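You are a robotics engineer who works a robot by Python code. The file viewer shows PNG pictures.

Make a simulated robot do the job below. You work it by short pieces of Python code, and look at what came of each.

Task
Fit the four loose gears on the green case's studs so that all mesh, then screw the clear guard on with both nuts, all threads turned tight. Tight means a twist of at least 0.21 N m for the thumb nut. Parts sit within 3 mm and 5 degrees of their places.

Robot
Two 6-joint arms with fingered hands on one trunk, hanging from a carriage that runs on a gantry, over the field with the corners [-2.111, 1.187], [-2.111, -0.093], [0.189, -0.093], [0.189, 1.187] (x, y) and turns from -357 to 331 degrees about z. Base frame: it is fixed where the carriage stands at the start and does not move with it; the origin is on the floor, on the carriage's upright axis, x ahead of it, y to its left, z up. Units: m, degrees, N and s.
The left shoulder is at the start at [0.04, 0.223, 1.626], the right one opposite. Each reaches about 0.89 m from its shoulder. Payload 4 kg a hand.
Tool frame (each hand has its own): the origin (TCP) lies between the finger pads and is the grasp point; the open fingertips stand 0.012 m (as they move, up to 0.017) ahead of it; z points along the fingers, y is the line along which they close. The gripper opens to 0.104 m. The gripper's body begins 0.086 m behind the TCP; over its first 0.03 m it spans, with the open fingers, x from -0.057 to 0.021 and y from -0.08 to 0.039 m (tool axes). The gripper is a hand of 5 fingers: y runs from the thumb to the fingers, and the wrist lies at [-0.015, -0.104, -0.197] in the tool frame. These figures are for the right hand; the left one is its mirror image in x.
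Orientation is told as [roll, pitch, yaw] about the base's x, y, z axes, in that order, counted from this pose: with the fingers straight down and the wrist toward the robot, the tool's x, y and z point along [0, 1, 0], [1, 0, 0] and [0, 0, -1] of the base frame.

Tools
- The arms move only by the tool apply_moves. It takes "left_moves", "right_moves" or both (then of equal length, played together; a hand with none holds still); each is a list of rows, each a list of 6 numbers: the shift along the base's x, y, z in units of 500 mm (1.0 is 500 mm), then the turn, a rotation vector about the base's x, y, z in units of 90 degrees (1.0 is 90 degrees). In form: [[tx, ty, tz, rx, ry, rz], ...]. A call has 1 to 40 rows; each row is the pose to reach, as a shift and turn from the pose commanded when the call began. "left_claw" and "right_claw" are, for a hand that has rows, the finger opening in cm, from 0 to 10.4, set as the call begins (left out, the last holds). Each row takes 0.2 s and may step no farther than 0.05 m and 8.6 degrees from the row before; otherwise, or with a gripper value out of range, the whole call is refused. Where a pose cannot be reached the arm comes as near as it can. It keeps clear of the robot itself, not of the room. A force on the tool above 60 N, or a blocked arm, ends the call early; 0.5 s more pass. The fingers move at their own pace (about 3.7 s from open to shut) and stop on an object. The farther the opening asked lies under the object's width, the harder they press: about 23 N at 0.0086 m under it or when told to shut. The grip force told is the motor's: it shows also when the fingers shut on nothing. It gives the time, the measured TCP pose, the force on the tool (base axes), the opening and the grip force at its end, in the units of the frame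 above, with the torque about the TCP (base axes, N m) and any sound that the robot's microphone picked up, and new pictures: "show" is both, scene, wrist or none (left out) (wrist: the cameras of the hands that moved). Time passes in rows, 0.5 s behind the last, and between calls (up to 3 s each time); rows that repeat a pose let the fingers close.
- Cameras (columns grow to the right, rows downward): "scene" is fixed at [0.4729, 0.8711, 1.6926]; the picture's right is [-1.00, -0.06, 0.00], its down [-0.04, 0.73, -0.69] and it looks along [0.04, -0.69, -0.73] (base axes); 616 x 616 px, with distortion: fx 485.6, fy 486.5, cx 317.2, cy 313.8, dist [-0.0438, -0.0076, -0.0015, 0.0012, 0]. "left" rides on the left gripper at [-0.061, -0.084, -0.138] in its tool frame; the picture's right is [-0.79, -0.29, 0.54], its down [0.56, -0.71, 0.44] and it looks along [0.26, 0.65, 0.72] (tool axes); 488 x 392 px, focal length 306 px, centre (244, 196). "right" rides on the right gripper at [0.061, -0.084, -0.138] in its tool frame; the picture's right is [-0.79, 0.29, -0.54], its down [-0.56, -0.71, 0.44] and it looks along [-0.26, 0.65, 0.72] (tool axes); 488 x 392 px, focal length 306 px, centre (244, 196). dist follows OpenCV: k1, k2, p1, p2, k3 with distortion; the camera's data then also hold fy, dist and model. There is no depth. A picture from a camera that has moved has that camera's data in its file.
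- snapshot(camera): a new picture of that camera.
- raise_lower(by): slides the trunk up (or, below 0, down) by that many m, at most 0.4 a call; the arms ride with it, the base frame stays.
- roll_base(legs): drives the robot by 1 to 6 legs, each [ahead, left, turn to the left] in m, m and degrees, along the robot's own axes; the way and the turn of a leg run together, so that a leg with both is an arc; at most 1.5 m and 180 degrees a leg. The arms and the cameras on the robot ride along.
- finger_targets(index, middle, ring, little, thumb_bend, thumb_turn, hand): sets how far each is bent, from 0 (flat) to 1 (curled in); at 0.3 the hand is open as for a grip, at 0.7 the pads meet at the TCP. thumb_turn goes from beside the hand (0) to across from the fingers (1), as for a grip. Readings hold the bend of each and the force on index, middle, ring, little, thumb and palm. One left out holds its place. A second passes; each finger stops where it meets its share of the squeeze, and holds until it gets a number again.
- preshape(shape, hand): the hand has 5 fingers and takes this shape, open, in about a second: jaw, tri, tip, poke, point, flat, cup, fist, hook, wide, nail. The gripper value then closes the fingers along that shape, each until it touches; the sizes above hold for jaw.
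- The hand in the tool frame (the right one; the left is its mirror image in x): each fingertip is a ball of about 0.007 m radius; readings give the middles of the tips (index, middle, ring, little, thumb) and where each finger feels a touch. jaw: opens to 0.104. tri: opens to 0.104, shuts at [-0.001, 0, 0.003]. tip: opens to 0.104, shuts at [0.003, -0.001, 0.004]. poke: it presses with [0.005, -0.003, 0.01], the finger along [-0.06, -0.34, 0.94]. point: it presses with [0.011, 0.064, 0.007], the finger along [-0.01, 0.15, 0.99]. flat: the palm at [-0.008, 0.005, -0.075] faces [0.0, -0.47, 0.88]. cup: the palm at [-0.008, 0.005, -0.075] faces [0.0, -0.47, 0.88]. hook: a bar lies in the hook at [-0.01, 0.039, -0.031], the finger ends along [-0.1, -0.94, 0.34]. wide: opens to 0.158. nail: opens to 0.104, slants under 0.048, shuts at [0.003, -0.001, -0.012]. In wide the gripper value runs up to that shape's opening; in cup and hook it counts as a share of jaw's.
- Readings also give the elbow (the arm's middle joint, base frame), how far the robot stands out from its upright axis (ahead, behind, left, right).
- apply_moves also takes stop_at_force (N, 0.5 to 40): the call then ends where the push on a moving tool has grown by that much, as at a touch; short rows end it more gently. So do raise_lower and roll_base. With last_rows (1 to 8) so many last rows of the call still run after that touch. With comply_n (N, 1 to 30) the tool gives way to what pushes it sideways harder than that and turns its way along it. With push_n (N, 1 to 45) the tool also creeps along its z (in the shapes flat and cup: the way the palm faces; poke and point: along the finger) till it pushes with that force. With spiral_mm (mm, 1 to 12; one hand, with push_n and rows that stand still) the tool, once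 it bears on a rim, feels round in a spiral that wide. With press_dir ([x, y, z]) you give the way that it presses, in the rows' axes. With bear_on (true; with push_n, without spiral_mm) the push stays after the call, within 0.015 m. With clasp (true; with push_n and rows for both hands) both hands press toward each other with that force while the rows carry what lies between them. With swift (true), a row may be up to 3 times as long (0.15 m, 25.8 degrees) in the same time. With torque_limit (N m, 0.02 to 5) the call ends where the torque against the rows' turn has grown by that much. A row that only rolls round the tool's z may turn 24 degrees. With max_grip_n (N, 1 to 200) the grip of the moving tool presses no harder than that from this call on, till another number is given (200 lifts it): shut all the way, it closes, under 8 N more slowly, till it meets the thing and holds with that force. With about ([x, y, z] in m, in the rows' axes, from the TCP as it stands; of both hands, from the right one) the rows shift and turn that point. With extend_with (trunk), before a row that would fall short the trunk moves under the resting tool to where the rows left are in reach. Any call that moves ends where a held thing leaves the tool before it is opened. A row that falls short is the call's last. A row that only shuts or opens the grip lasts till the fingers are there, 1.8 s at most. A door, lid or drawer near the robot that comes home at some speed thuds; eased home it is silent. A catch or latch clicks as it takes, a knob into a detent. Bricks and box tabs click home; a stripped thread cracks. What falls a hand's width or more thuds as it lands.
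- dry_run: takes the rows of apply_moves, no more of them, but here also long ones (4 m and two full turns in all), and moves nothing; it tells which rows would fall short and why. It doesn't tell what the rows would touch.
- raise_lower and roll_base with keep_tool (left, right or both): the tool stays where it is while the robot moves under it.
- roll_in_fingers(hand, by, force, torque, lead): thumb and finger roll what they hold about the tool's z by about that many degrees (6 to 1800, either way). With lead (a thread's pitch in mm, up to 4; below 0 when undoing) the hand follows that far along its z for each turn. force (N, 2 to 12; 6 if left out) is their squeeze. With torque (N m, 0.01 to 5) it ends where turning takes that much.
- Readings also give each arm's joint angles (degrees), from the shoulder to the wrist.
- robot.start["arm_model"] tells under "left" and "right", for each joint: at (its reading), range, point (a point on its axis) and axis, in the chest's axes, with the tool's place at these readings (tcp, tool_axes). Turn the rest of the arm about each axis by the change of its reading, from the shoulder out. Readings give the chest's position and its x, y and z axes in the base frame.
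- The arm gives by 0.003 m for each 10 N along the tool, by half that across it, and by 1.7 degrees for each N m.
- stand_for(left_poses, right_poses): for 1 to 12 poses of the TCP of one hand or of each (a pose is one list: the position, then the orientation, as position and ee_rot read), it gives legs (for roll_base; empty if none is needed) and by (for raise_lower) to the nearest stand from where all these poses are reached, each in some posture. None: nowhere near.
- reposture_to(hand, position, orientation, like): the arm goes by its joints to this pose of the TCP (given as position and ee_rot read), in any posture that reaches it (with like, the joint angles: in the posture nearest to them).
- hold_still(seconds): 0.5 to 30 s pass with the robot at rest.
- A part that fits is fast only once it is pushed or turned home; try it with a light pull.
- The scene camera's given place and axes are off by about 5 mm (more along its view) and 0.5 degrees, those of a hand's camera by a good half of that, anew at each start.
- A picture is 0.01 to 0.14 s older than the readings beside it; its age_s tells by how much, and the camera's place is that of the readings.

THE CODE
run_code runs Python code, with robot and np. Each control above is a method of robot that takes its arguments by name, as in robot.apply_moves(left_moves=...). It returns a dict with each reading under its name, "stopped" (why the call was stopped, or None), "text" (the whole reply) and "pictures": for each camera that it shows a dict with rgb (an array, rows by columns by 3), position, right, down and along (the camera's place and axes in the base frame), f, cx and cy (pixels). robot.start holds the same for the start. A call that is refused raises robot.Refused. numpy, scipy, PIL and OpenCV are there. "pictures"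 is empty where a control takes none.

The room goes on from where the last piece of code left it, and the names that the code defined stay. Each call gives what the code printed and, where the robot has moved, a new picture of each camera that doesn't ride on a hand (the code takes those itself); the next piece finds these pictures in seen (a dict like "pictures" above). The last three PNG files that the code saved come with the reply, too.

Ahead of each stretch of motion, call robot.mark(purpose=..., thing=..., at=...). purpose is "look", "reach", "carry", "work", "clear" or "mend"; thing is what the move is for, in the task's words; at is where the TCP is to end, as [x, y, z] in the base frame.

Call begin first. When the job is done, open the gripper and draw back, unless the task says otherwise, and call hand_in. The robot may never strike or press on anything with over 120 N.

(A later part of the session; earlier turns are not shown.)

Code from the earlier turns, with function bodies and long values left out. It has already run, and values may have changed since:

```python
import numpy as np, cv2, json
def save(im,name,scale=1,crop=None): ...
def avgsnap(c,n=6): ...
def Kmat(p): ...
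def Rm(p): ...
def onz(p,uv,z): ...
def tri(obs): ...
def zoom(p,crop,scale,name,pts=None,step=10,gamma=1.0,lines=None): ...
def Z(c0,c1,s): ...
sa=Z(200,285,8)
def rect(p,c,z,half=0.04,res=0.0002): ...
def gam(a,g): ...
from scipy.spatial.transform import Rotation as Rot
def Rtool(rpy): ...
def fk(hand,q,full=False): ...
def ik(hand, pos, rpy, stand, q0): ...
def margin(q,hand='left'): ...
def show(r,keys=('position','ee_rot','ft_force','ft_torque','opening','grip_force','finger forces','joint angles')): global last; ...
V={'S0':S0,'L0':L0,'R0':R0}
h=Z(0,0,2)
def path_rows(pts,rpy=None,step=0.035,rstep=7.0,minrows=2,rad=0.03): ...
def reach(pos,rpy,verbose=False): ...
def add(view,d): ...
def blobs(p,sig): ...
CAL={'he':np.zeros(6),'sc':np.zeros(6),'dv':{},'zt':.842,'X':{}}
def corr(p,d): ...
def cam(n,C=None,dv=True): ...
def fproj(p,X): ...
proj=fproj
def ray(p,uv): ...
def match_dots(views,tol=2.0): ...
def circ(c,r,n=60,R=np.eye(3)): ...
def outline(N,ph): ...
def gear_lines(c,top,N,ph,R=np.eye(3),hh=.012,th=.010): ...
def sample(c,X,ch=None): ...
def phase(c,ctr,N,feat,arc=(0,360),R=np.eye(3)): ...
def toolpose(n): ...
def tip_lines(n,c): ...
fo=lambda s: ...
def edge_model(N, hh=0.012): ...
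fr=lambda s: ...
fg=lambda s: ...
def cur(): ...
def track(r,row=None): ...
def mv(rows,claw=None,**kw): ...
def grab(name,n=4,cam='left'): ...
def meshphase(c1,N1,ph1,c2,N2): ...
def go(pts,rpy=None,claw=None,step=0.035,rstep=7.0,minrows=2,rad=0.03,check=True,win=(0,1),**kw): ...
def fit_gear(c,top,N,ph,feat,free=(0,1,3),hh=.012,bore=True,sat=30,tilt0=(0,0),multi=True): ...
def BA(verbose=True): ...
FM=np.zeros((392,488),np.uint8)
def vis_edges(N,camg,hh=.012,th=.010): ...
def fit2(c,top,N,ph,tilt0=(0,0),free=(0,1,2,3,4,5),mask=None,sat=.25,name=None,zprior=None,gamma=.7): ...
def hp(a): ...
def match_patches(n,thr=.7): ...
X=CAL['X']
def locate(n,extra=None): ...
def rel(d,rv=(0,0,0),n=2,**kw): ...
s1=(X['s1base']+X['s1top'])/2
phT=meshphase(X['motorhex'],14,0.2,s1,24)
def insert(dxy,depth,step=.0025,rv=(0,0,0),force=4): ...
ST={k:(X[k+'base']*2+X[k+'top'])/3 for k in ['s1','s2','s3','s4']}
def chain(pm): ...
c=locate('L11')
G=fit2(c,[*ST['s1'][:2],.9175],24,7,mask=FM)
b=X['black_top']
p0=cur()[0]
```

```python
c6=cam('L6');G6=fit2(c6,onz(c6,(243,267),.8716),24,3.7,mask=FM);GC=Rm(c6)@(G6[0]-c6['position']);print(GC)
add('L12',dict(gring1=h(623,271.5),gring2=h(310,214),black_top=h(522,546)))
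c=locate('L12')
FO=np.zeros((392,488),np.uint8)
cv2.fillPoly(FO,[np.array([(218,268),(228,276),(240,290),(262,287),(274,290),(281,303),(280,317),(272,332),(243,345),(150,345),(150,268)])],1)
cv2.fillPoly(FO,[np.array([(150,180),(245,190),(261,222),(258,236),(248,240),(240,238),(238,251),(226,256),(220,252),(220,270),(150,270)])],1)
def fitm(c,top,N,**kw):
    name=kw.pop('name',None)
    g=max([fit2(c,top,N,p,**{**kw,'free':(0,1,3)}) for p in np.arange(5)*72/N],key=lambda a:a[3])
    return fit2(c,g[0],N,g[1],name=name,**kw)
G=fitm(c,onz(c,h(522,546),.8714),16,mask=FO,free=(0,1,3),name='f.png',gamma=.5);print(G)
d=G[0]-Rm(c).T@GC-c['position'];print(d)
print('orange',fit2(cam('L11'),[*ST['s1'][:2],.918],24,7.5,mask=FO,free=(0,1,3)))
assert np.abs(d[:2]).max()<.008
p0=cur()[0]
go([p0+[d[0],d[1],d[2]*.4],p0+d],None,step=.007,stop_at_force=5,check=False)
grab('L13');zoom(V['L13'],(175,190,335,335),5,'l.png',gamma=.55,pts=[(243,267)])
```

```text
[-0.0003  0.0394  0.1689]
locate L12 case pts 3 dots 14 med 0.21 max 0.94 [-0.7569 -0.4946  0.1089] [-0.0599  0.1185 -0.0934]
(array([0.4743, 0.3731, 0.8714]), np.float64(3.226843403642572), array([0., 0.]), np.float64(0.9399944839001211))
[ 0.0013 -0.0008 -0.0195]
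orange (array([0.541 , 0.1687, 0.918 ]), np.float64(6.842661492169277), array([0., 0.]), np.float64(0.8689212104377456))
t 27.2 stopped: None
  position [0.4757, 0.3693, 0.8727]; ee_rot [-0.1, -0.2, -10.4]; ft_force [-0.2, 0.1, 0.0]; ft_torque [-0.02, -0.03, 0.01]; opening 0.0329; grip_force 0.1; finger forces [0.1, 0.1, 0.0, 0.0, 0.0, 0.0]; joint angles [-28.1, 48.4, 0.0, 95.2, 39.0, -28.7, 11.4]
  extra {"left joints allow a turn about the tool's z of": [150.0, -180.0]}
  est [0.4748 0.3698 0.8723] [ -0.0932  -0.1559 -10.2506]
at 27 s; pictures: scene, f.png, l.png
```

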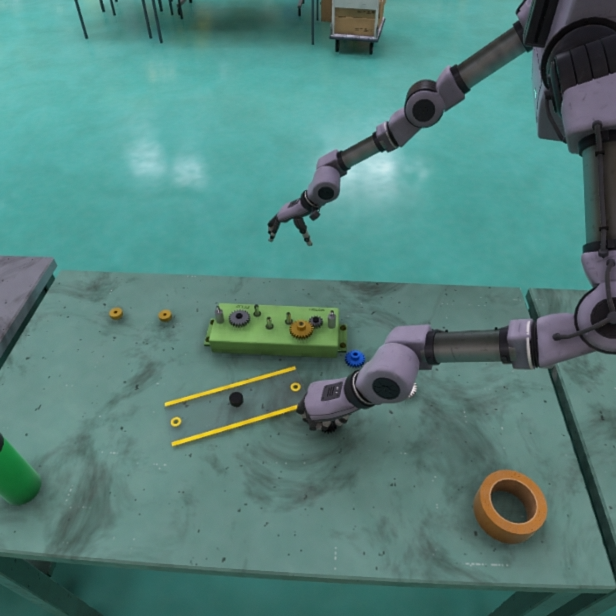

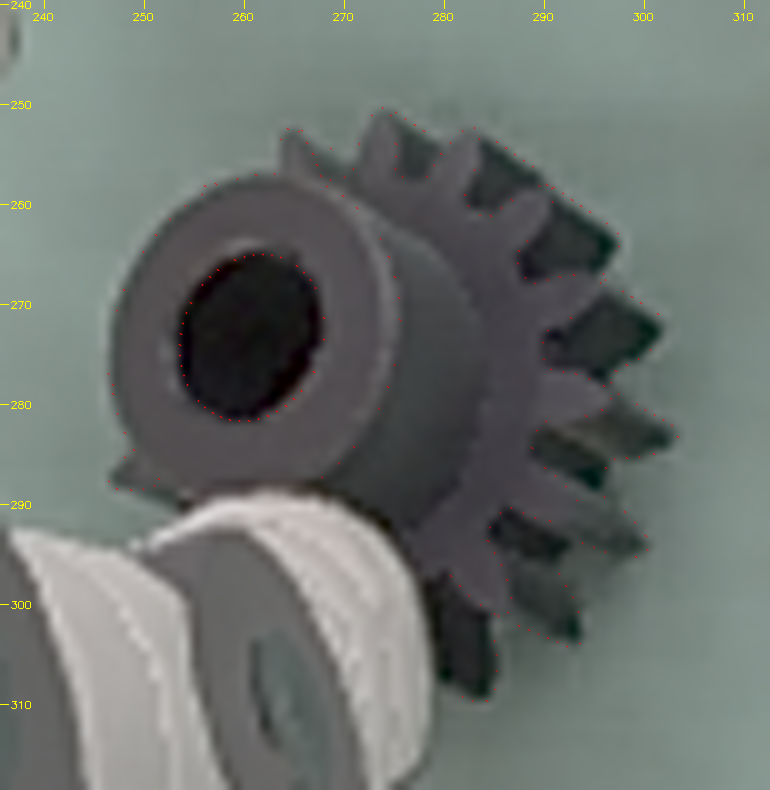

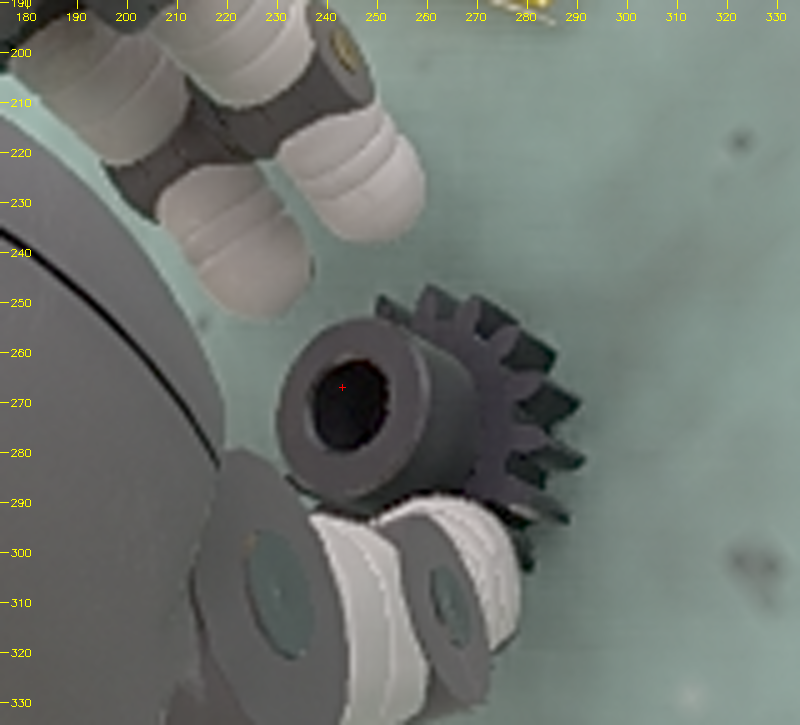

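```python
def centre_close(n,uv,z=.8714):
    c=locate(n);d=onz(c,uv,z)-Rm(c).T@GC-c['position'];print(d);d[2]=np.clip(d[2],-.001,.0005)
    assert np.abs(d).max()<.005
    mv([list(d/.5)+[0,0,0]]*7,claw=0,max_grip_n=14);print(last['left_fingertips'])
centre_close('L13',Z(175,190,5)(350,405))
grab('L14');c=locate('L14')
G=fit2(c,onz(c,(243,267),.8714),16,3.2,mask=FM,name='f.png',gamma=.5);print(G)
assert last['left_grip_force']>8 and last['left_opening']>.009
def hover_target(G,st_,phT,N,yaw_near,ztop=.950):
    p0,e0=cur();per=360/N;dy=phT-G[1];dy+=per*np.round((yaw_near-e0[2]-dy)/per)
    Rz=Rot.from_euler('z',dy,degrees=True)
    return np.r_[st_[:2],ztop]-Rz.apply(G[0]-p0),[0,0,e0[2]+dy]
tgt,rpy=hover_target(G,ST['s2'],9.0,16,-4);print(tgt,rpy)
robot.mark(purpose='carry',thing='black gear',at=[float(tgt[0]),float(tgt[1]),0.918])
p0=cur()[0]
go([[p0[0],p0[1],.935],[tgt[0]-.01,tgt[1]+.03,.975],tgt],rpy,step=.04,rad=.03)
grab('L15');c=locate('L15')
G=fit2(c,onz(c,(242,267),.950),16,9,mask=FM,name='g.png',gamma=.5);print(G,G[0]-ST['s2'])
save(V['L15']['rgb'],'l.png',2)
```

```text
locate L13 case pts 0 dots 13 med 0.4 max 0.87 [ 0.1074 -0.239  -0.0893] [-0.1001  0.1551  0.0404]
[-0.002   0.0005 -0.0008]
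t 29.1 stopped: None
  position [0.4743, 0.3702, 0.8717]; ee_rot [0.0, -0.1, -10.4]; ft_force [-0.2, 0.6, 1.2]; ft_torque [-0.02, 0.01, 0.02]; opening 0.0158; grip_force 10.7; finger forces [6.1, 1.9, 0.1, 0.1, 6.7, 0.0]; joint angles [-28.5, 48.4, 0.0, 95.2, 38.9, -28.2, 11.5]
  extra {'left_mean force': [-0.11, -0.17, 0.55], 'left_touch': [[-0.0051, 0.0074, 0.0056], [0.0081, 0.007, 0.0019], None, None, [0.0005, -0.0112, 0.0033]], 'right_mean force': [-0.09, 0.01, -0.29], "left joints allow a turn about the tool's z of": [150.0, -180.0]}
  est [0.4732 0.3703 0.8716] [ -0.0695  -0.1417 -10.2886]
[[-0.0057, 0.0114, 0.0035], [0.01, 0.012, 0.0016], [0.027, -0.0073, -0.0608], [0.0427, -0.0095, -0.0659], [0.0014, -0.0162, 0.0015]]
locate L14 case pts 0 dots 12 med 0.27 max 0.73 [-0.8933  0.474   0.162 ] [ 0.0506 -0.1051  0.0522]
(array([0.4737, 0.3732, 0.8723]), np.float64(2.5715660618603904), array([1.3799, 2.0436]), np.float64(0.9218528308500201))
[0.5709 0.1388 0.9493] [0, 0, np.float64(-3.860184386237351)]
t 31.8 stopped: None
  position [0.5691, 0.1388, 0.9522]; ee_rot [0.0, 0.0, -3.7]; ft_force [0.0, 0.1, -0.2]; ft_torque [-0.03, 0.03, -0.01]; opening 0.013; grip_force 13.8; finger forces [7.9, 4.9, 0.1, 0.0, 12.3, 0.1]; joint angles [0.7, 7.8, 0.0, 105.4, 1.2, -69.6, 10.9]
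  extra {'left_touch': [[-0.0041, 0.0056, 0.0035], [0.0078, 0.0086, 0.0026], None, None, [0.0001, -0.0101, 0.0031]], "left joints allow a turn about the tool's z of": [120.0, -120.0]}
  est [0.5701 0.1388 0.9505] [ 0.      0.     -3.7939]
locate L15 case pts 3 dots 30 med 0.12 max 0.52 [ 0.5319 -0.4958  0.1306] [ 0.0262  0.0671 -0.0353]
(array([0.5697, 0.1409, 0.9512]), np.float64(10.383878136003196), array([2.0635, 1.1277]), np.float64(0.9165766127187449)) [-0.0014 -0.0008  0.0481]
at 32 s; pictures: scene, f.png, g.png, l.png
```

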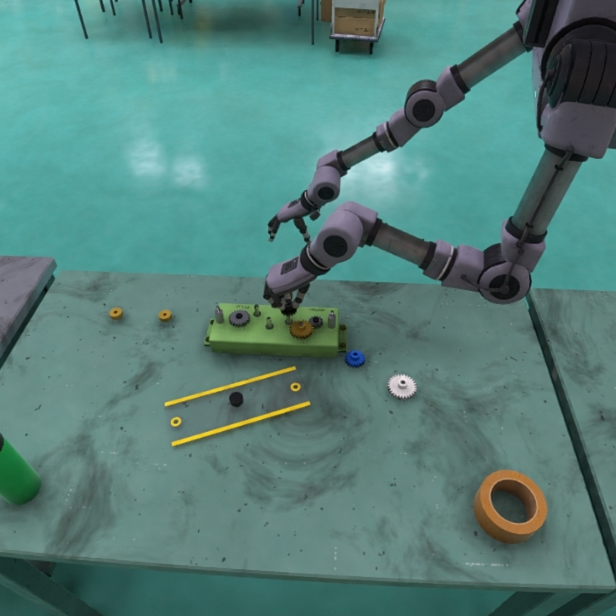

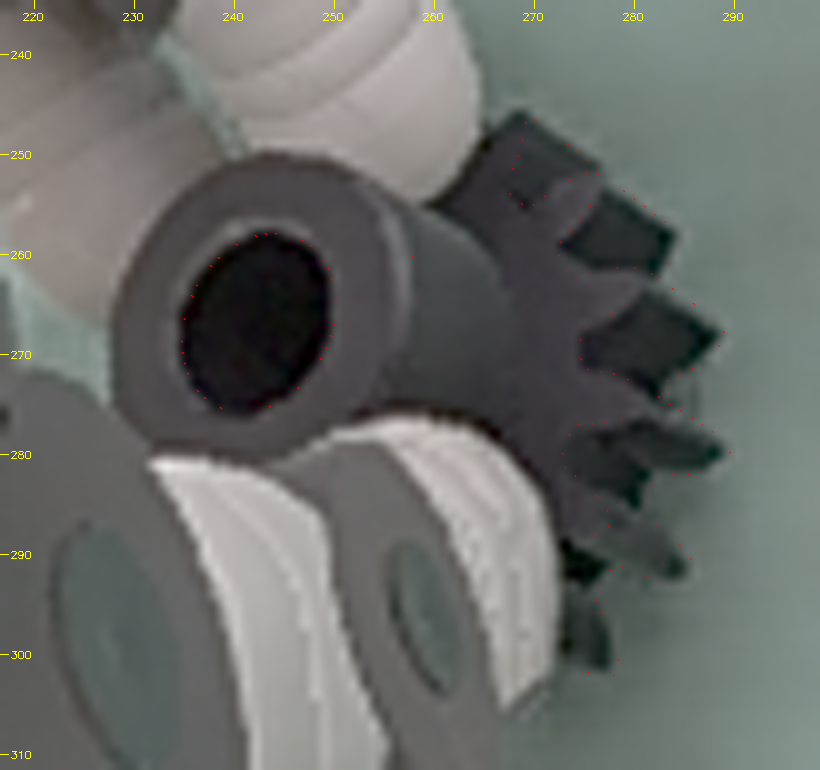

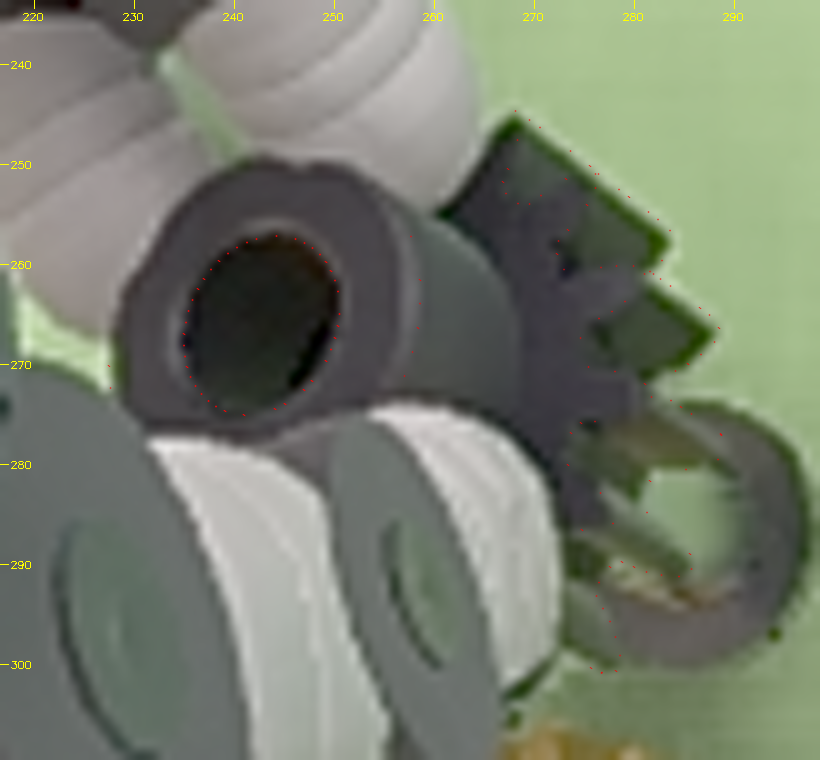

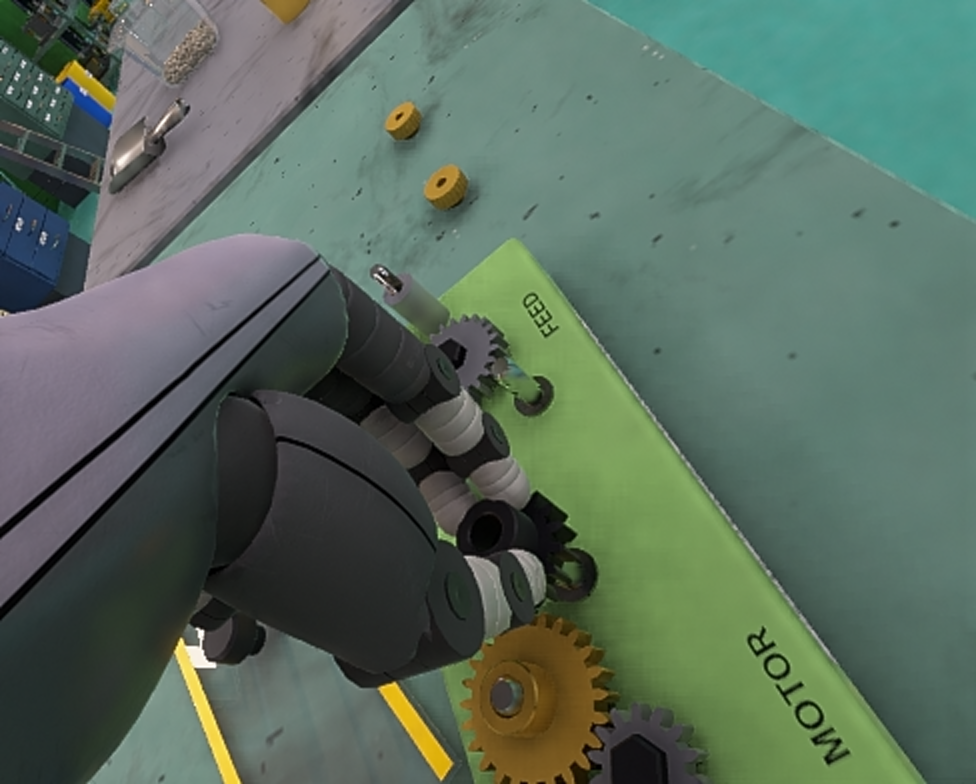

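```python
def held(c,N,ph,**kw):
    t0=c['position']+Rm(c).T@GC
    g=fit2(c,t0,N,ph,mask=FM,free=(0,1,3,4,5),**kw)
    bot=g[0]-.022*Rot.from_rotvec(np.radians([*g[2],0])).as_matrix()[:,2]
    return g,bot
Go=fit2(c,[*ST['s1'][:2],.918],24,7,mask=FM,free=(0,1,2,3));print('orange',Go)
phT=meshphase(ST['s1'],24,Go[1],ST['s2'],16);print(phT)
G,bot=held(c,16,10);print(G,bot,bot-ST['s2'])
dxy=(ST['s2']-(bot+G[0])/2)[:2];dph=phT-G[1];print(dxy,dph)
assert np.abs(dxy).max()<.003 and abs(dph)<3
insert(dxy+[0,-.0003],G[0][2]-.9175,rv=(-G[2][0]*.5,-G[2][1]*.5,dph),force=6)
grab('L16');c=locate('L16');G,bot=held(c,16,phT);print(G)
zoom(c,(170,190,370,390),4.5,'l.png',gamma=.55)
```

```text
orange (array([0.5411, 0.1689, 0.9177]), np.float64(7.072095924300169), array([0., 0.]), np.float64(0.9060811717285798))
8.72268085215056
(array([0.5704, 0.1413, 0.95  ]), np.float64(10.014746970092588), array([1.69  , 1.3052]), np.float64(0.9139646757537825)) [0.5699 0.142  0.928 ] [-0.0012  0.0003  0.0249]
[ 0.0009 -0.    ] -1.2920661179420279
t 34.8 stopped: None
  position [0.5725, 0.1389, 0.9179]; ee_rot [-0.6, -0.9, -4.7]; ft_force [-4.1, -2.4, 2.9]; ft_torque [-0.05, 0.04, 0.0]; opening 0.0135; grip_force 14.1; finger forces [8.5, 3.8, 0.0, 0.1, 14.6, 0.1]; joint angles [-0.3, 8.1, 0.0, 100.1, 2.7, -62.2, 10.0]
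  extra {'left_touch': [[-0.004, 0.0072, 0.0053], [0.008, 0.0067, 0.002], None, None, [-0.0003, -0.0119, 0.004]], "left joints allow a turn about the tool's z of": [130.0, -140.0]}
  est [0.5715 0.1386 0.9179] [-0.7332 -0.7723 -4.9645]
locate L16 case pts 3 dots 26 med 0.09 max 0.52 [ 0.8101 -0.7274 -0.6736] [-0.079   0.0039  0.0271]
(array([0.5719, 0.142 , 0.9169]), np.float64(10.076045256702407), array([0.0034, 0.203 ]), np.float64(0.8420798889715242))
at 35 s; pictures: scene, l.png
```

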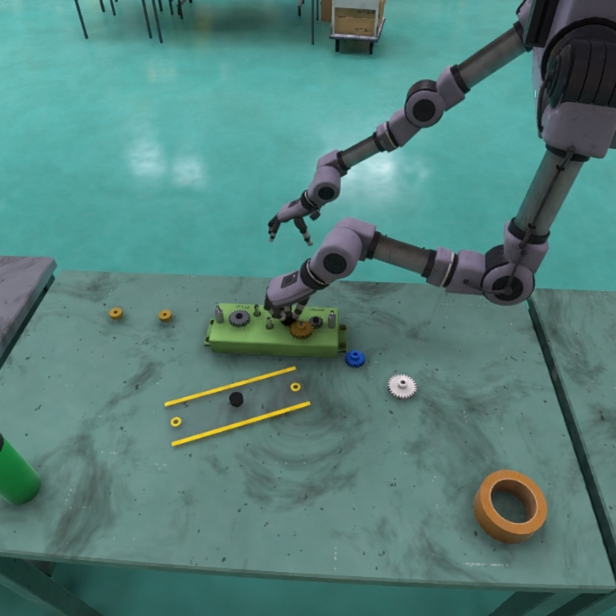

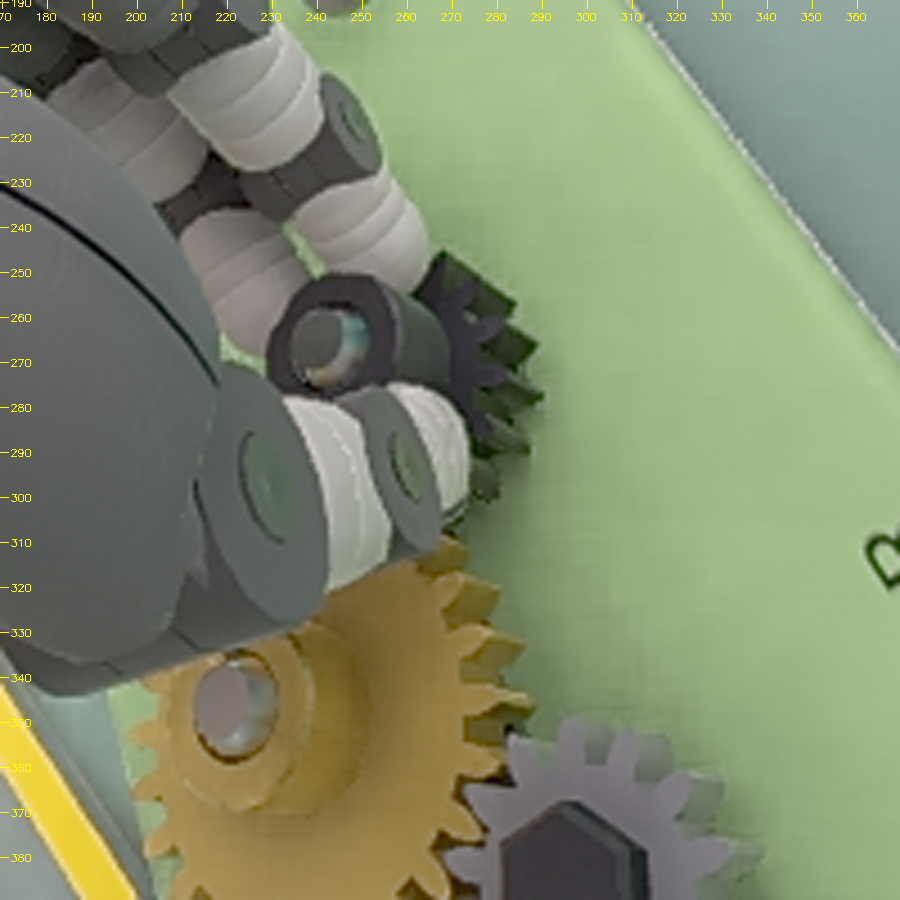

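```python
for n,uv in dict(c1=sa(148,146),c2=sa(1112,184),c3=sa(1104,490),c4=sa(72,446)).items(): print(n,onz(cam('S0'),uv,.894))
robot.mark(purpose='clear',thing='black gear',at=[0.571,0.138,0.96])
mv([[-.002,-.001,0,0,0,0]],claw=2.8)
grab('L17');c=locate('L17')
Gk=fit2(c,[*ST['s2'][:2],.9175],16,10,mask=FO,free=(0,1,3));print(Gk)
zoom(c,(170,190,370,390),4,'a.png',gamma=.55)
b=X['blue_top'];print(b)
robot.mark(purpose='reach',thing='blue gear',at=[float(b[0]),float(b[1]),0.872])
OFFT=np.array([.003,-.0012,0])
t_=b-Rtool([0,0,50])@OFFT
p0=cur()[0]
go([[p0[0],p0[1],.978],[t_[0],t_[1],.975],[t_[0],t_[1],.895]],[0,0,50],claw=3.2,step=.04,rad=.03,win=(.1,.85),rstep=8)
grab('L18');save(V['L18']['rgb'],'l.png',2)
```

```text
c1 [0.7389 0.0939 0.894 ]
c2 [0.4608 0.0934 0.894 ]
c3 [0.4603 0.2066 0.894 ]
c4 [0.7375 0.2072 0.894 ]
t 35.5 stopped: None
  position [0.573, 0.1388, 0.9179]; ee_rot [-0.5, -1.0, -4.7]; ft_force [-0.2, 0.1, 1.8]; ft_torque [-0.04, 0.0, 0.0]; opening 0.0159; grip_force 0.0; finger forces [2.8, 0.3, 0.1, 0.1, 1.0, 0.0]; joint angles [-0.3, 8.0, 0.0, 100.1, 2.6, -62.0, 9.9]
  extra {'left_touch': [[-0.0051, 0.0106, 0.0097], None, None, None, [0.0004, -0.0116, 0.0031]], "left joints allow a turn about the tool's z of": [130.0, -140.0]}
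  est [0.5711 0.1383 0.9179] [-0.6759 -0.8283 -4.8995]
locate L17 case pts 3 dots 26 med 0.09 max 0.52 [-0.9329 -0.2361  0.8758] [-0.0252  0.0297 -0.059 ]
(array([0.5713, 0.1419, 0.9175]), np.float64(10.699062799618861), array([0., 0.]), np.float64(0.8143580411762577))
[0.4221 0.2077 0.8715]
t 38.9 stopped: None
  position [0.4232, 0.2069, 0.8936]; ee_rot [-0.2, 0.2, 49.7]; ft_force [-0.6, -0.4, 0.4]; ft_torque [-0.02, 0.03, 0.03]; opening 0.0333; grip_force 0.1; finger forces [0.1, 0.0, 0.0, 0.1, 0.0, 0.1]; joint angles [-19.0, 0.4, 0.0, 108.4, -33.1, -72.9, 67.4]
  extra {"left joints allow a turn about the tool's z of": [180.0, -70.0]}
  est [0.4246 0.2068 0.8946] [-0.0603  0.0603 49.9096]
at 39 s; pictures: scene, a.png, l.png
```

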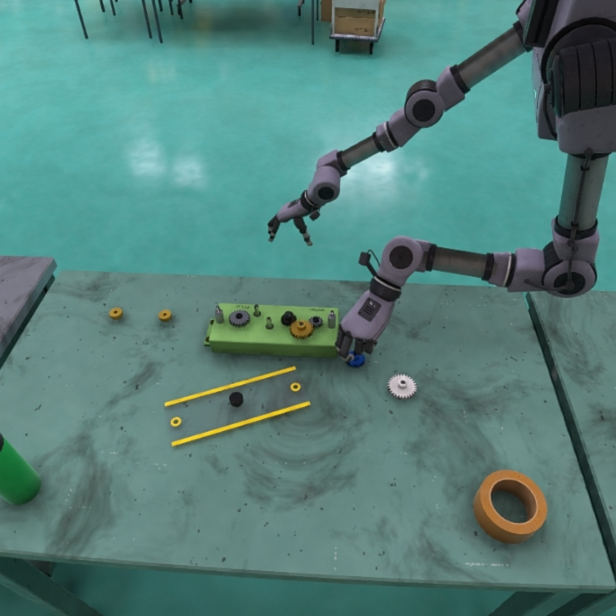

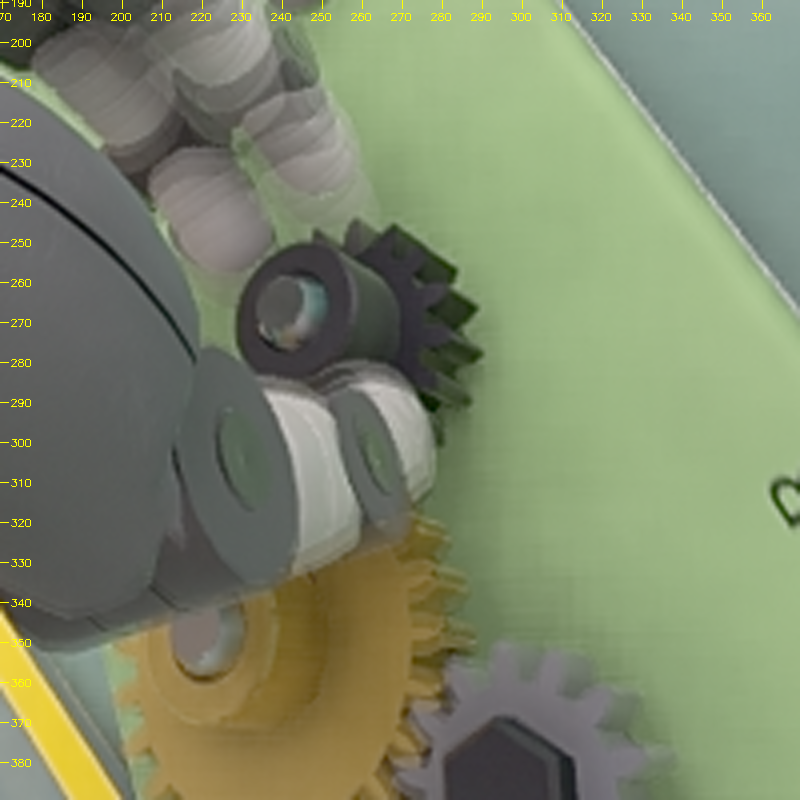

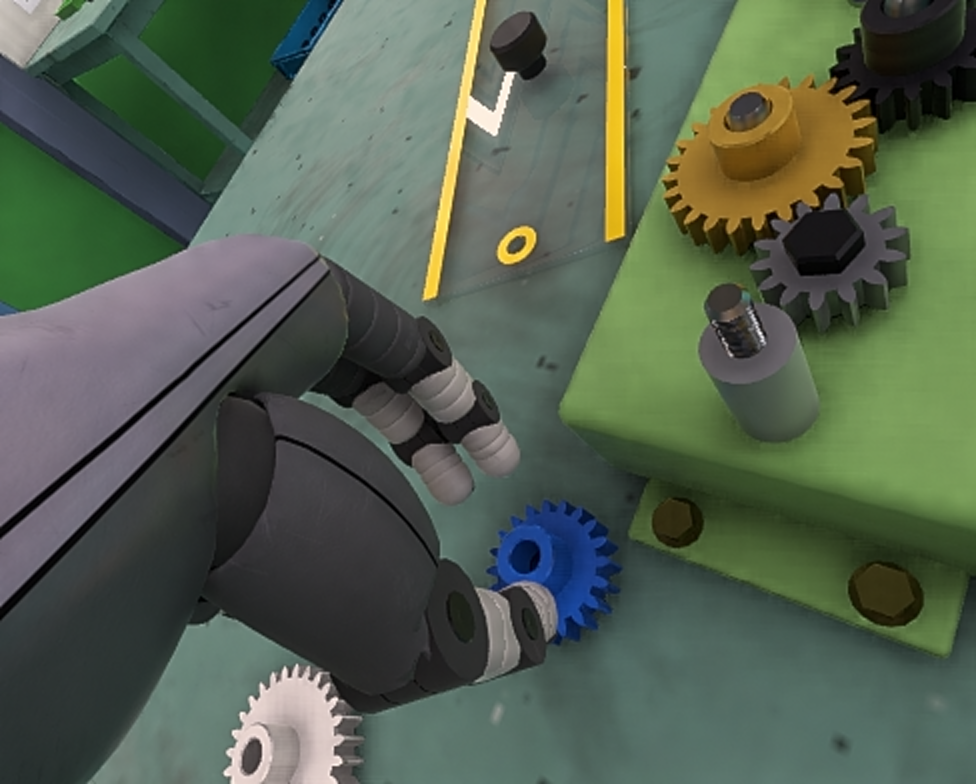

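```python
zoom(V['L18'],(335,130,425,230),9,'a.png',gamma=.7)
add('L18',dict(gring1=h(516.5,245),blue_top=h(525,556),white_top=h(252,757),motorhex=h(823.5,235),bolt1=h(885,591),bolt2=h(674,519)))
c=locate('L18')
DV=['L2','L7','L15','L12','L18','L1','L0','S0','L3','L4'];BA(False);match_dots(DV,1.6);BA();X=CAL['X']
ST={k:(X[k+'base']*2+X[k+'top'])/3 for k in ['s1','s2','s3','s4']};ST['m']=X['motorhex'];ST['f']=X['feedhex'];print(ST)
ZT=CAL['zt'];c=cam('L18')
G=fitm(c,onz(c,h(525,556),ZT+.022),20,mask=FO,free=(0,1,3),name='f.png',gamma=.6);print(G)
d=G[0]-Rm(c).T@GC-c['position'];print(d)
print('orange',fit2(c,[*ST['s1'][:2],ZT+.0683],24,7,free=(0,1,2,3)))
print('black',fit2(c,[*ST['s2'][:2],ZT+.0683],16,10,free=(0,1,2,3)))
assert np.abs(d[:2]).max()<.008
p0=cur()[0]
go([p0+[d[0],d[1],d[2]*.4],p0+d],None,step=.007,stop_at_force=5,check=False)
grab('L19');zoom(V['L19'],(175,190,335,335),5,'l.png',gamma=.55,pts=[(243,267)])
```

```text
locate L18 case pts 6 dots 11 med 0.31 max 1.59 [ 0.5565 -0.6031  0.2037] [ 0.0339 -0.0553 -0.0305]
he [ 0.3978 -2.6187  1.2154] [-0.1608  0.081  -0.0196] zt 0.8494218857654331 0.0019804819940038862
L0 135 med 0.11 max 0.94 dot131 [0.39 1.   0.18] [-0.09 -0.05  0.05]
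L1 85 med 0.11 max 0.76 s4top [-0.04 -1.1  -0.3 ] [-0.01 -0.04 -0.03]
L10 3 med 0.05 max 0.13 tx_f [-0.68  0.21 -0.33] [-0.02 -0.06 -0.03]
L11 3 med 0.08 max 0.18 tx_f [ 0.25 -0.67  1.15] [0.02 0.05 0.03]
L12 17 med 0.1 max 1.68 dot64 [-0.04 -0.3   0.03] [-0.03  0.03 -0.04]
L15 29 med 0.08 max 0.34 dot53 [ 0.58 -0.17 -0.13] [ 0.04  0.06 -0.03]
L16 3 med 0.05 max 0.05 tx_m2 [ 0.77 -0.17 -0.88] [ 0.    0.02 -0.02]
L17 3 med 0.02 max 0.04 tx_f [-0.71 -0.02  0.49] [-0.01 -0.03 -0.  ]
L18 15 med 0.1 max 0.64 motorhex [0.13 0.   0.14] [ 0.04 -0.04 -0.05]
L2 48 med 0.12 max 0.61 dot4 [-1.17 -0.39  0.13] [-0.04  0.02  0.12]
L3 14 med 0.08 max 0.31 dot19 [-0.12  0.43  0.13] [-0.02  0.    0.01]
L4 4 med 0.07 max 0.12 orange_top [ 0.61 -0.64 -0.8 ] [0.02 0.04 0.02]
L7 37 med 0.07 max 0.56 s2top [0.71 0.25 0.02] [ 0.09  0.03 -0.07]
L8 3 med 0.04 max 0.05 tx_m2 [-0.82  0.74  0.22] [-0.01 -0.03  0.04]
L9 3 med 0.03 max 0.05 tx_f [0.24 0.16 0.25] [-0.01  0.02  0.01]
S0 125 med 0.11 max 0.79 dot76
{'s1': array([0.5404, 0.1682, 0.9031]), 's2': array([0.5705, 0.1414, 0.9032]), 's3': array([0.6116, 0.1578, 0.9036]), 's4': array([0.6436, 0.1221, 0.9036]), 'm': array([0.5106, 0.1447, 0.9096]), 'f': array([0.6802, 0.1434, 0.91  ])}
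(array([0.4214, 0.2073, 0.8714]), np.float64(7.333669316150807), array([0., 0.]), np.float64(0.9677164673354778))
[-0.0008 -0.0006 -0.0215]
orange (array([0.5406, 0.1688, 0.9171]), np.float64(1.8700262436307744), array([0., 0.]), np.float64(0.8754523087128191))
black (array([0.5694, 0.1411, 0.9182]), np.float64(12.601619862566594), array([0., 0.]), np.float64(0.868253714481476))
t 40.2 stopped: None
  position [0.4232, 0.207, 0.8722]; ee_rot [-0.3, 0.3, 49.7]; ft_force [-1.0, -0.7, 0.0]; ft_torque [0.01, -0.02, 0.01]; opening 0.0333; grip_force 0.0; finger forces [0.0, 0.0, 0.1, 0.1, 0.1, 0.0]; joint angles [-19.0, 0.6, 0.0, 104.2, -33.7, -69.4, 69.9]
  extra {"left joints allow a turn about the tool's z of": [190.0, -70.0]}
  est [0.4236 0.2064 0.8728] [-0.119   0.119  49.8583]
at 40 s; pictures: scene, a.png, f.png, l.png
```

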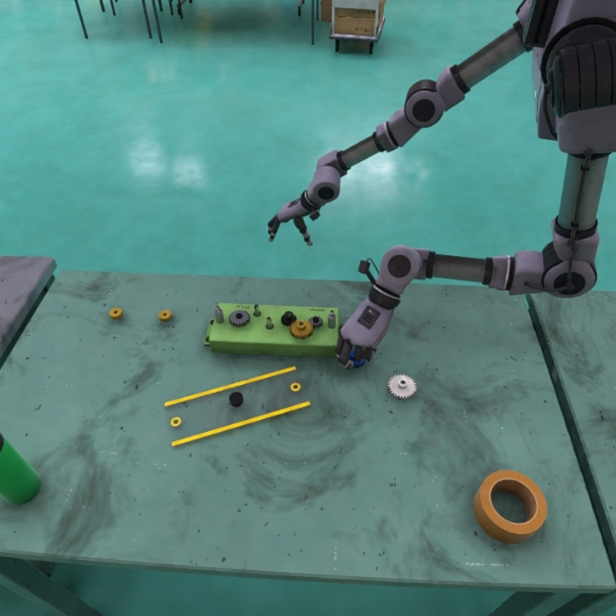

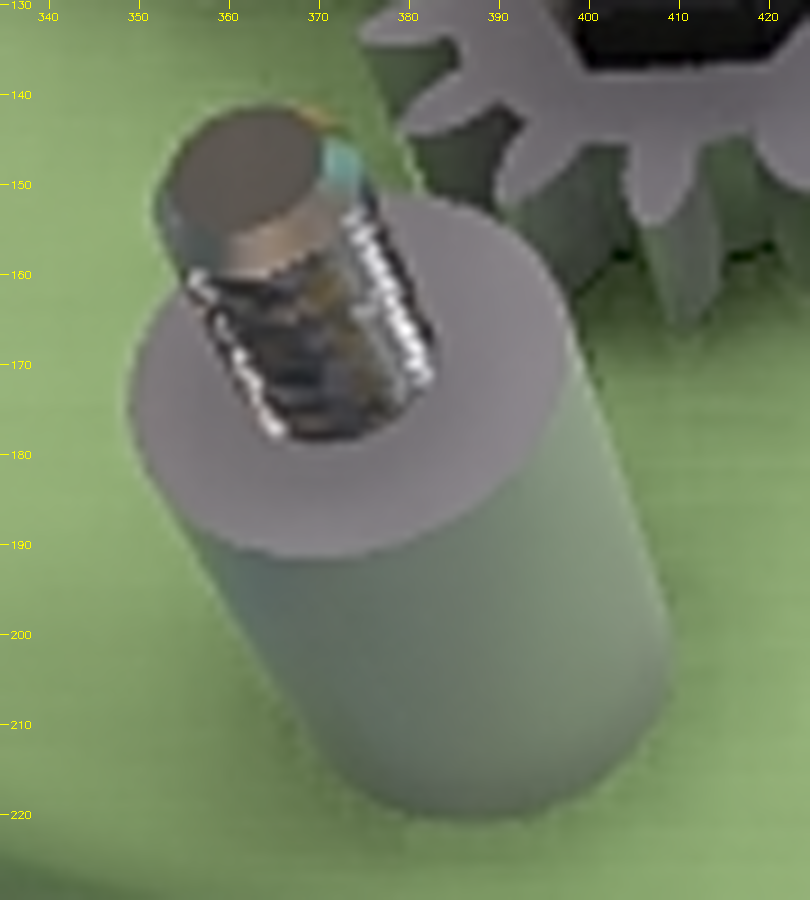

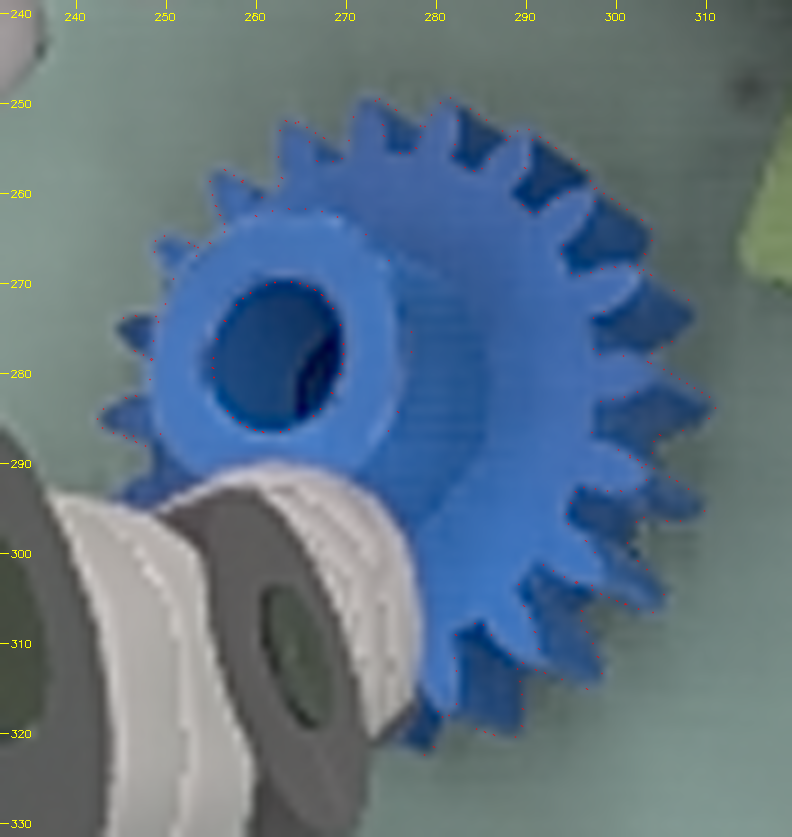

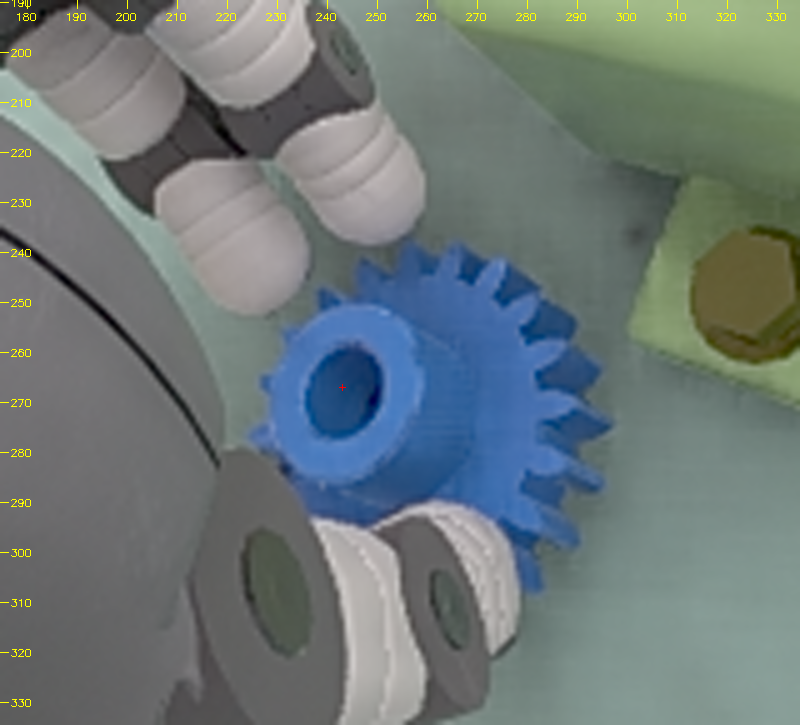

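```python
c=cam('L18')
print('orange',fitm(c,[*ST['s1'][:2],ZT+.068],24,free=(0,1,2,3),name='o.png'))
print('black',fitm(c,[*ST['s2'][:2],ZT+.068],16,free=(0,1,2,3),name='k.png',gamma=.4))
centre_close('L19',Z(175,190,5)(344,391))
grab('L20');c=locate('L20')
G=fit2(c,onz(c,(243,267),.8714),20,7.3,mask=FM);print(G)
assert last['left_grip_force']>8 and last['left_opening']>.009
phT=meshphase(ST['f'],22,12.7,ST['s4'],20);print(phT)
tgt,rpy=hover_target(G,ST['s4'],phT,20,15);print(tgt,rpy)
robot.mark(purpose='carry',thing='blue gear',at=[float(tgt[0]),float(tgt[1]),0.918])
p0=cur()[0]
go([[p0[0],p0[1],.978],[tgt[0]-.01,tgt[1]+.003,.978],tgt],rpy,step=.04,rad=.035,win=(.25,1))
grab('L21');c=locate('L21')
G,bot=held(c,20,phT);print(G,G[0]-ST['s4'],bot-ST['s4'])
save(V['L21']['rgb'],'l.png',2)
```

```text
orange (array([0.5406, 0.1688, 0.9171]), np.float64(1.8722013146495347), array([0., 0.]), np.float64(0.8754522505125687))
black (array([0.5686, 0.1409, 0.9188]), np.float64(12.505039769024188), array([0., 0.]), np.float64(0.8694613387822994))
locate L19 case pts 0 dots 11 med 0.14 max 0.46 [1.8031 0.3106 1.0332] [0.0027 0.076  0.0409]
[-0.0004 -0.0005 -0.    ]
t 43.2 stopped: None
  position [0.4221, 0.2057, 0.8716]; ee_rot [-0.4, 0.2, 49.7]; ft_force [-0.2, -0.7, 1.4]; ft_torque [-0.03, 0.0, 0.0]; opening 0.0132; grip_force 9.9; finger forces [5.1, 4.6, 0.0, 0.0, 11.7, 0.0]; joint angles [-19.1, 0.4, 0.0, 104.3, -33.8, -69.3, 69.9]
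  extra {'left_mean force': [0.01, -0.35, 1.94], 'left_touch': [[-0.0044, 0.0061, 0.0037], [0.0079, 0.0057, 0.0024], None, None, [0.0002, -0.0133, 0.004]], 'right_mean force': [-0.07, -0.11, 0.0], "left joints allow a turn about the tool's z of": [190.0, -70.0]}
  est [0.423  0.2058 0.8726] [-0.1778  0.1359 49.8251]
[[-0.0061, 0.0105, 0.0037], [0.0102, 0.0096, 0.0034], [0.0265, -0.0048, -0.0644], [0.0433, -0.0069, -0.0705], [0.0, -0.0171, 0.0033]]
locate L20 case pts 0 dots 12 med 0.15 max 0.42 [ 0.6615 -1.0847  0.9987] [-0.0577  0.0582 -0.0044]
(array([0.4203, 0.2052, 0.8727]), np.float64(10.417144491913932), array([0.6598, 0.5611]), np.float64(0.9552297866667937))
4.304755328505223
[0.646  0.1208 0.9499] [0, 0, np.float64(7.712726249953519)]
t 46.2 stopped: None
  position [0.6472, 0.121, 0.9506]; ee_rot [0.0, 0.0, 7.9]; ft_force [-0.3, 0.0, 0.0]; ft_torque [-0.01, -0.02, -0.01]; opening 0.012; grip_force 9.8; finger forces [5.2, 5.2, 0.0, 0.0, 10.5, 0.0]; joint angles [14.6, 2.9, 0.0, 87.3, -9.9, -67.0, 21.2]
  extra {'left_touch': [[-0.0042, 0.0055, 0.0041], [0.008, 0.0065, 0.004], None, None, [0.0002, -0.0118, 0.0025]], "left joints allow a turn about the tool's z of": [120.0, -120.0]}
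  est [0.6464 0.1209 0.9502] [0.     0.     7.7846]
locate L21 case pts 1 dots 36 med 0.19 max 0.89 [-0.951  -1.0562 -0.2934] [-0.0471  0.0217  0.0519]
(array([0.6463, 0.1239, 0.9502]), np.float64(3.286789642957878), array([0.3404, 0.5363]), np.float64(0.9486666103130035)) [0.0027 0.0017 0.0466] [0.0025 0.0019 0.0246]
at 46 s; pictures: scene, o.png, k.png, l.png
```

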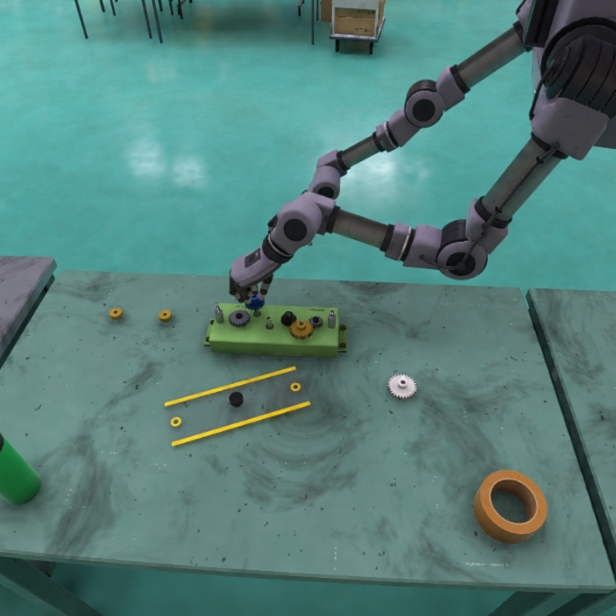

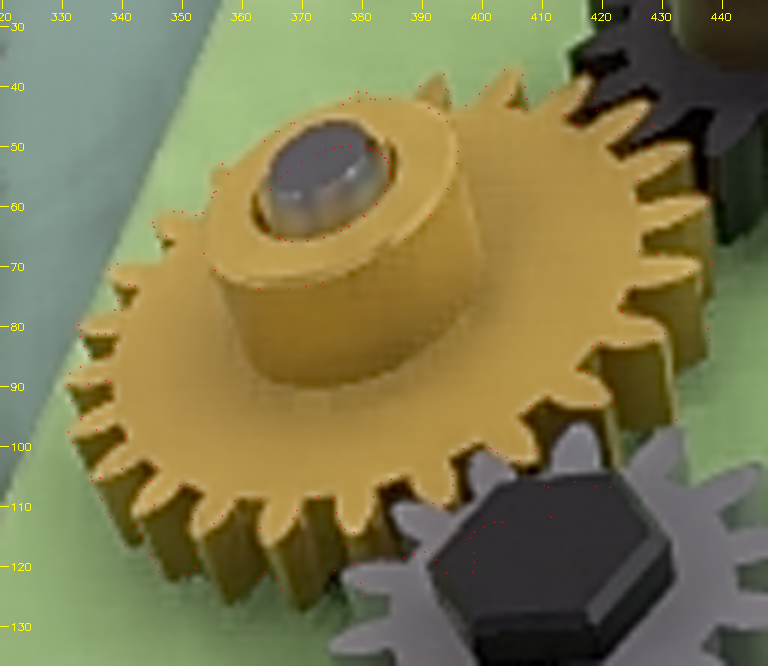

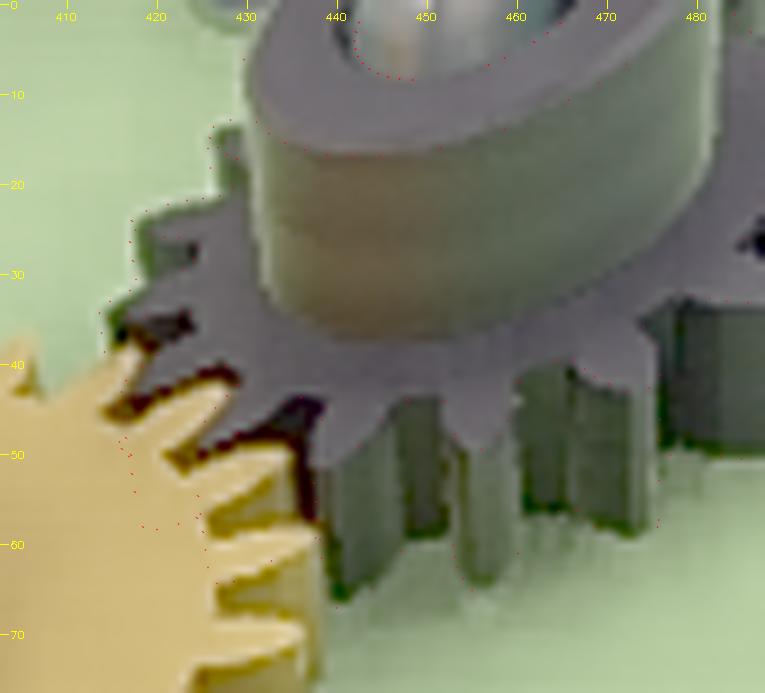

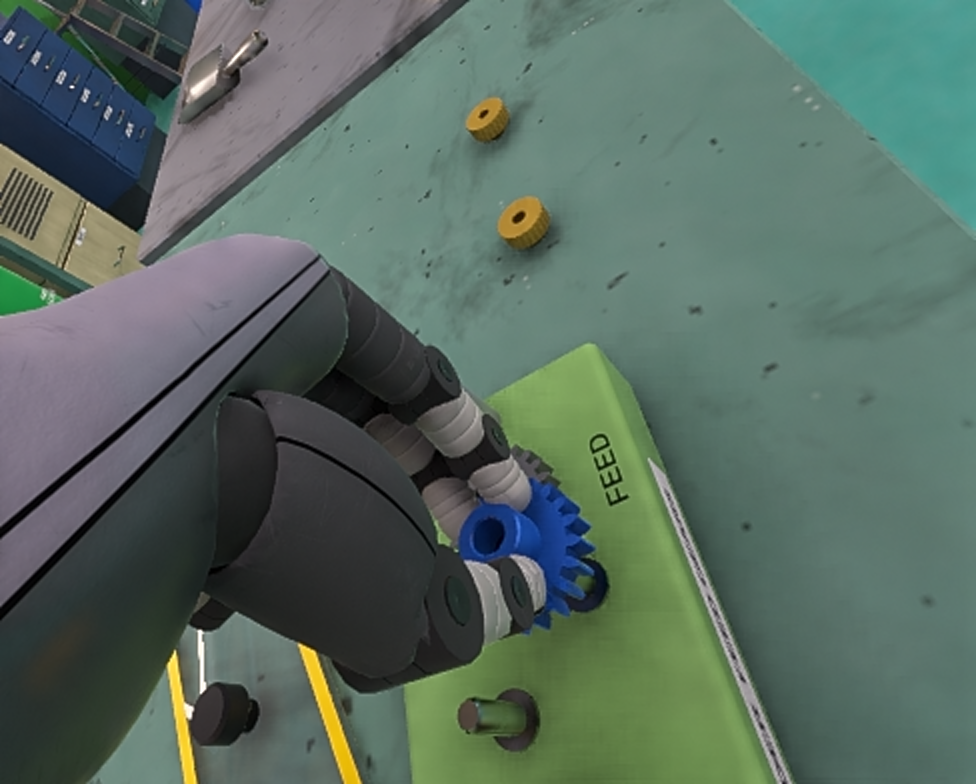

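```python
add('L21',dict(s3base=h(515.5,720.5),nut1=h(518,217),nut2=h(483,114.5)))
DV=['L2','L7','L15','L21','L12','L18','L1','L0','S0','L3','L4'];BA(False);match_dots(DV,1.6);BA(False);X=CAL['X'];ZT=CAL['zt'];print(ZT)
ST={k:X[k+'base'] for k in ['s1','s2','s3','s4']};ST['m']=X['motorhex'];ST['f']=X['feedhex'];print(ST)
c=cam('L21')
ln=[]
for k in ['s3','s4']:
    ln+=[proj(c,circ([*ST[k][:2],ZT+.0458],.0085)),proj(c,circ([*ST[k][:2],ZT+.0715],.0035))]
zoom(c,(215,225,325,385),6,'a.png',lines=ln,gamma=.6)
G,bot=held(c,20,phT);print(G,G[0]-ST['s4'],bot-ST['s4'])
G2=fit2(c,G[0],20,G[1],mask=FM);print(G2)
```

```text
0.8494408109214566
{'s1': array([0.5404, 0.168 , 0.8949]), 's2': array([0.5703, 0.1412, 0.8948]), 's3': array([0.611 , 0.1574, 0.8949]), 's4': array([0.6437, 0.1219, 0.8947]), 'm': array([0.5105, 0.1445, 0.9096]), 'f': array([0.6799, 0.1432, 0.91  ])}
(array([0.6463, 0.1237, 0.9501]), np.float64(3.2678806091130315), array([0.3556, 0.5567]), np.float64(0.9486656287293803)) [0.0026 0.0018 0.0554] [0.0023 0.0019 0.0334]
(array([0.6459, 0.1234, 0.9508]), np.float64(3.517640368028701), array([0.3531, 0.864 ]), np.float64(0.9509206340747168))
at 46 s; pictures: a.png
```

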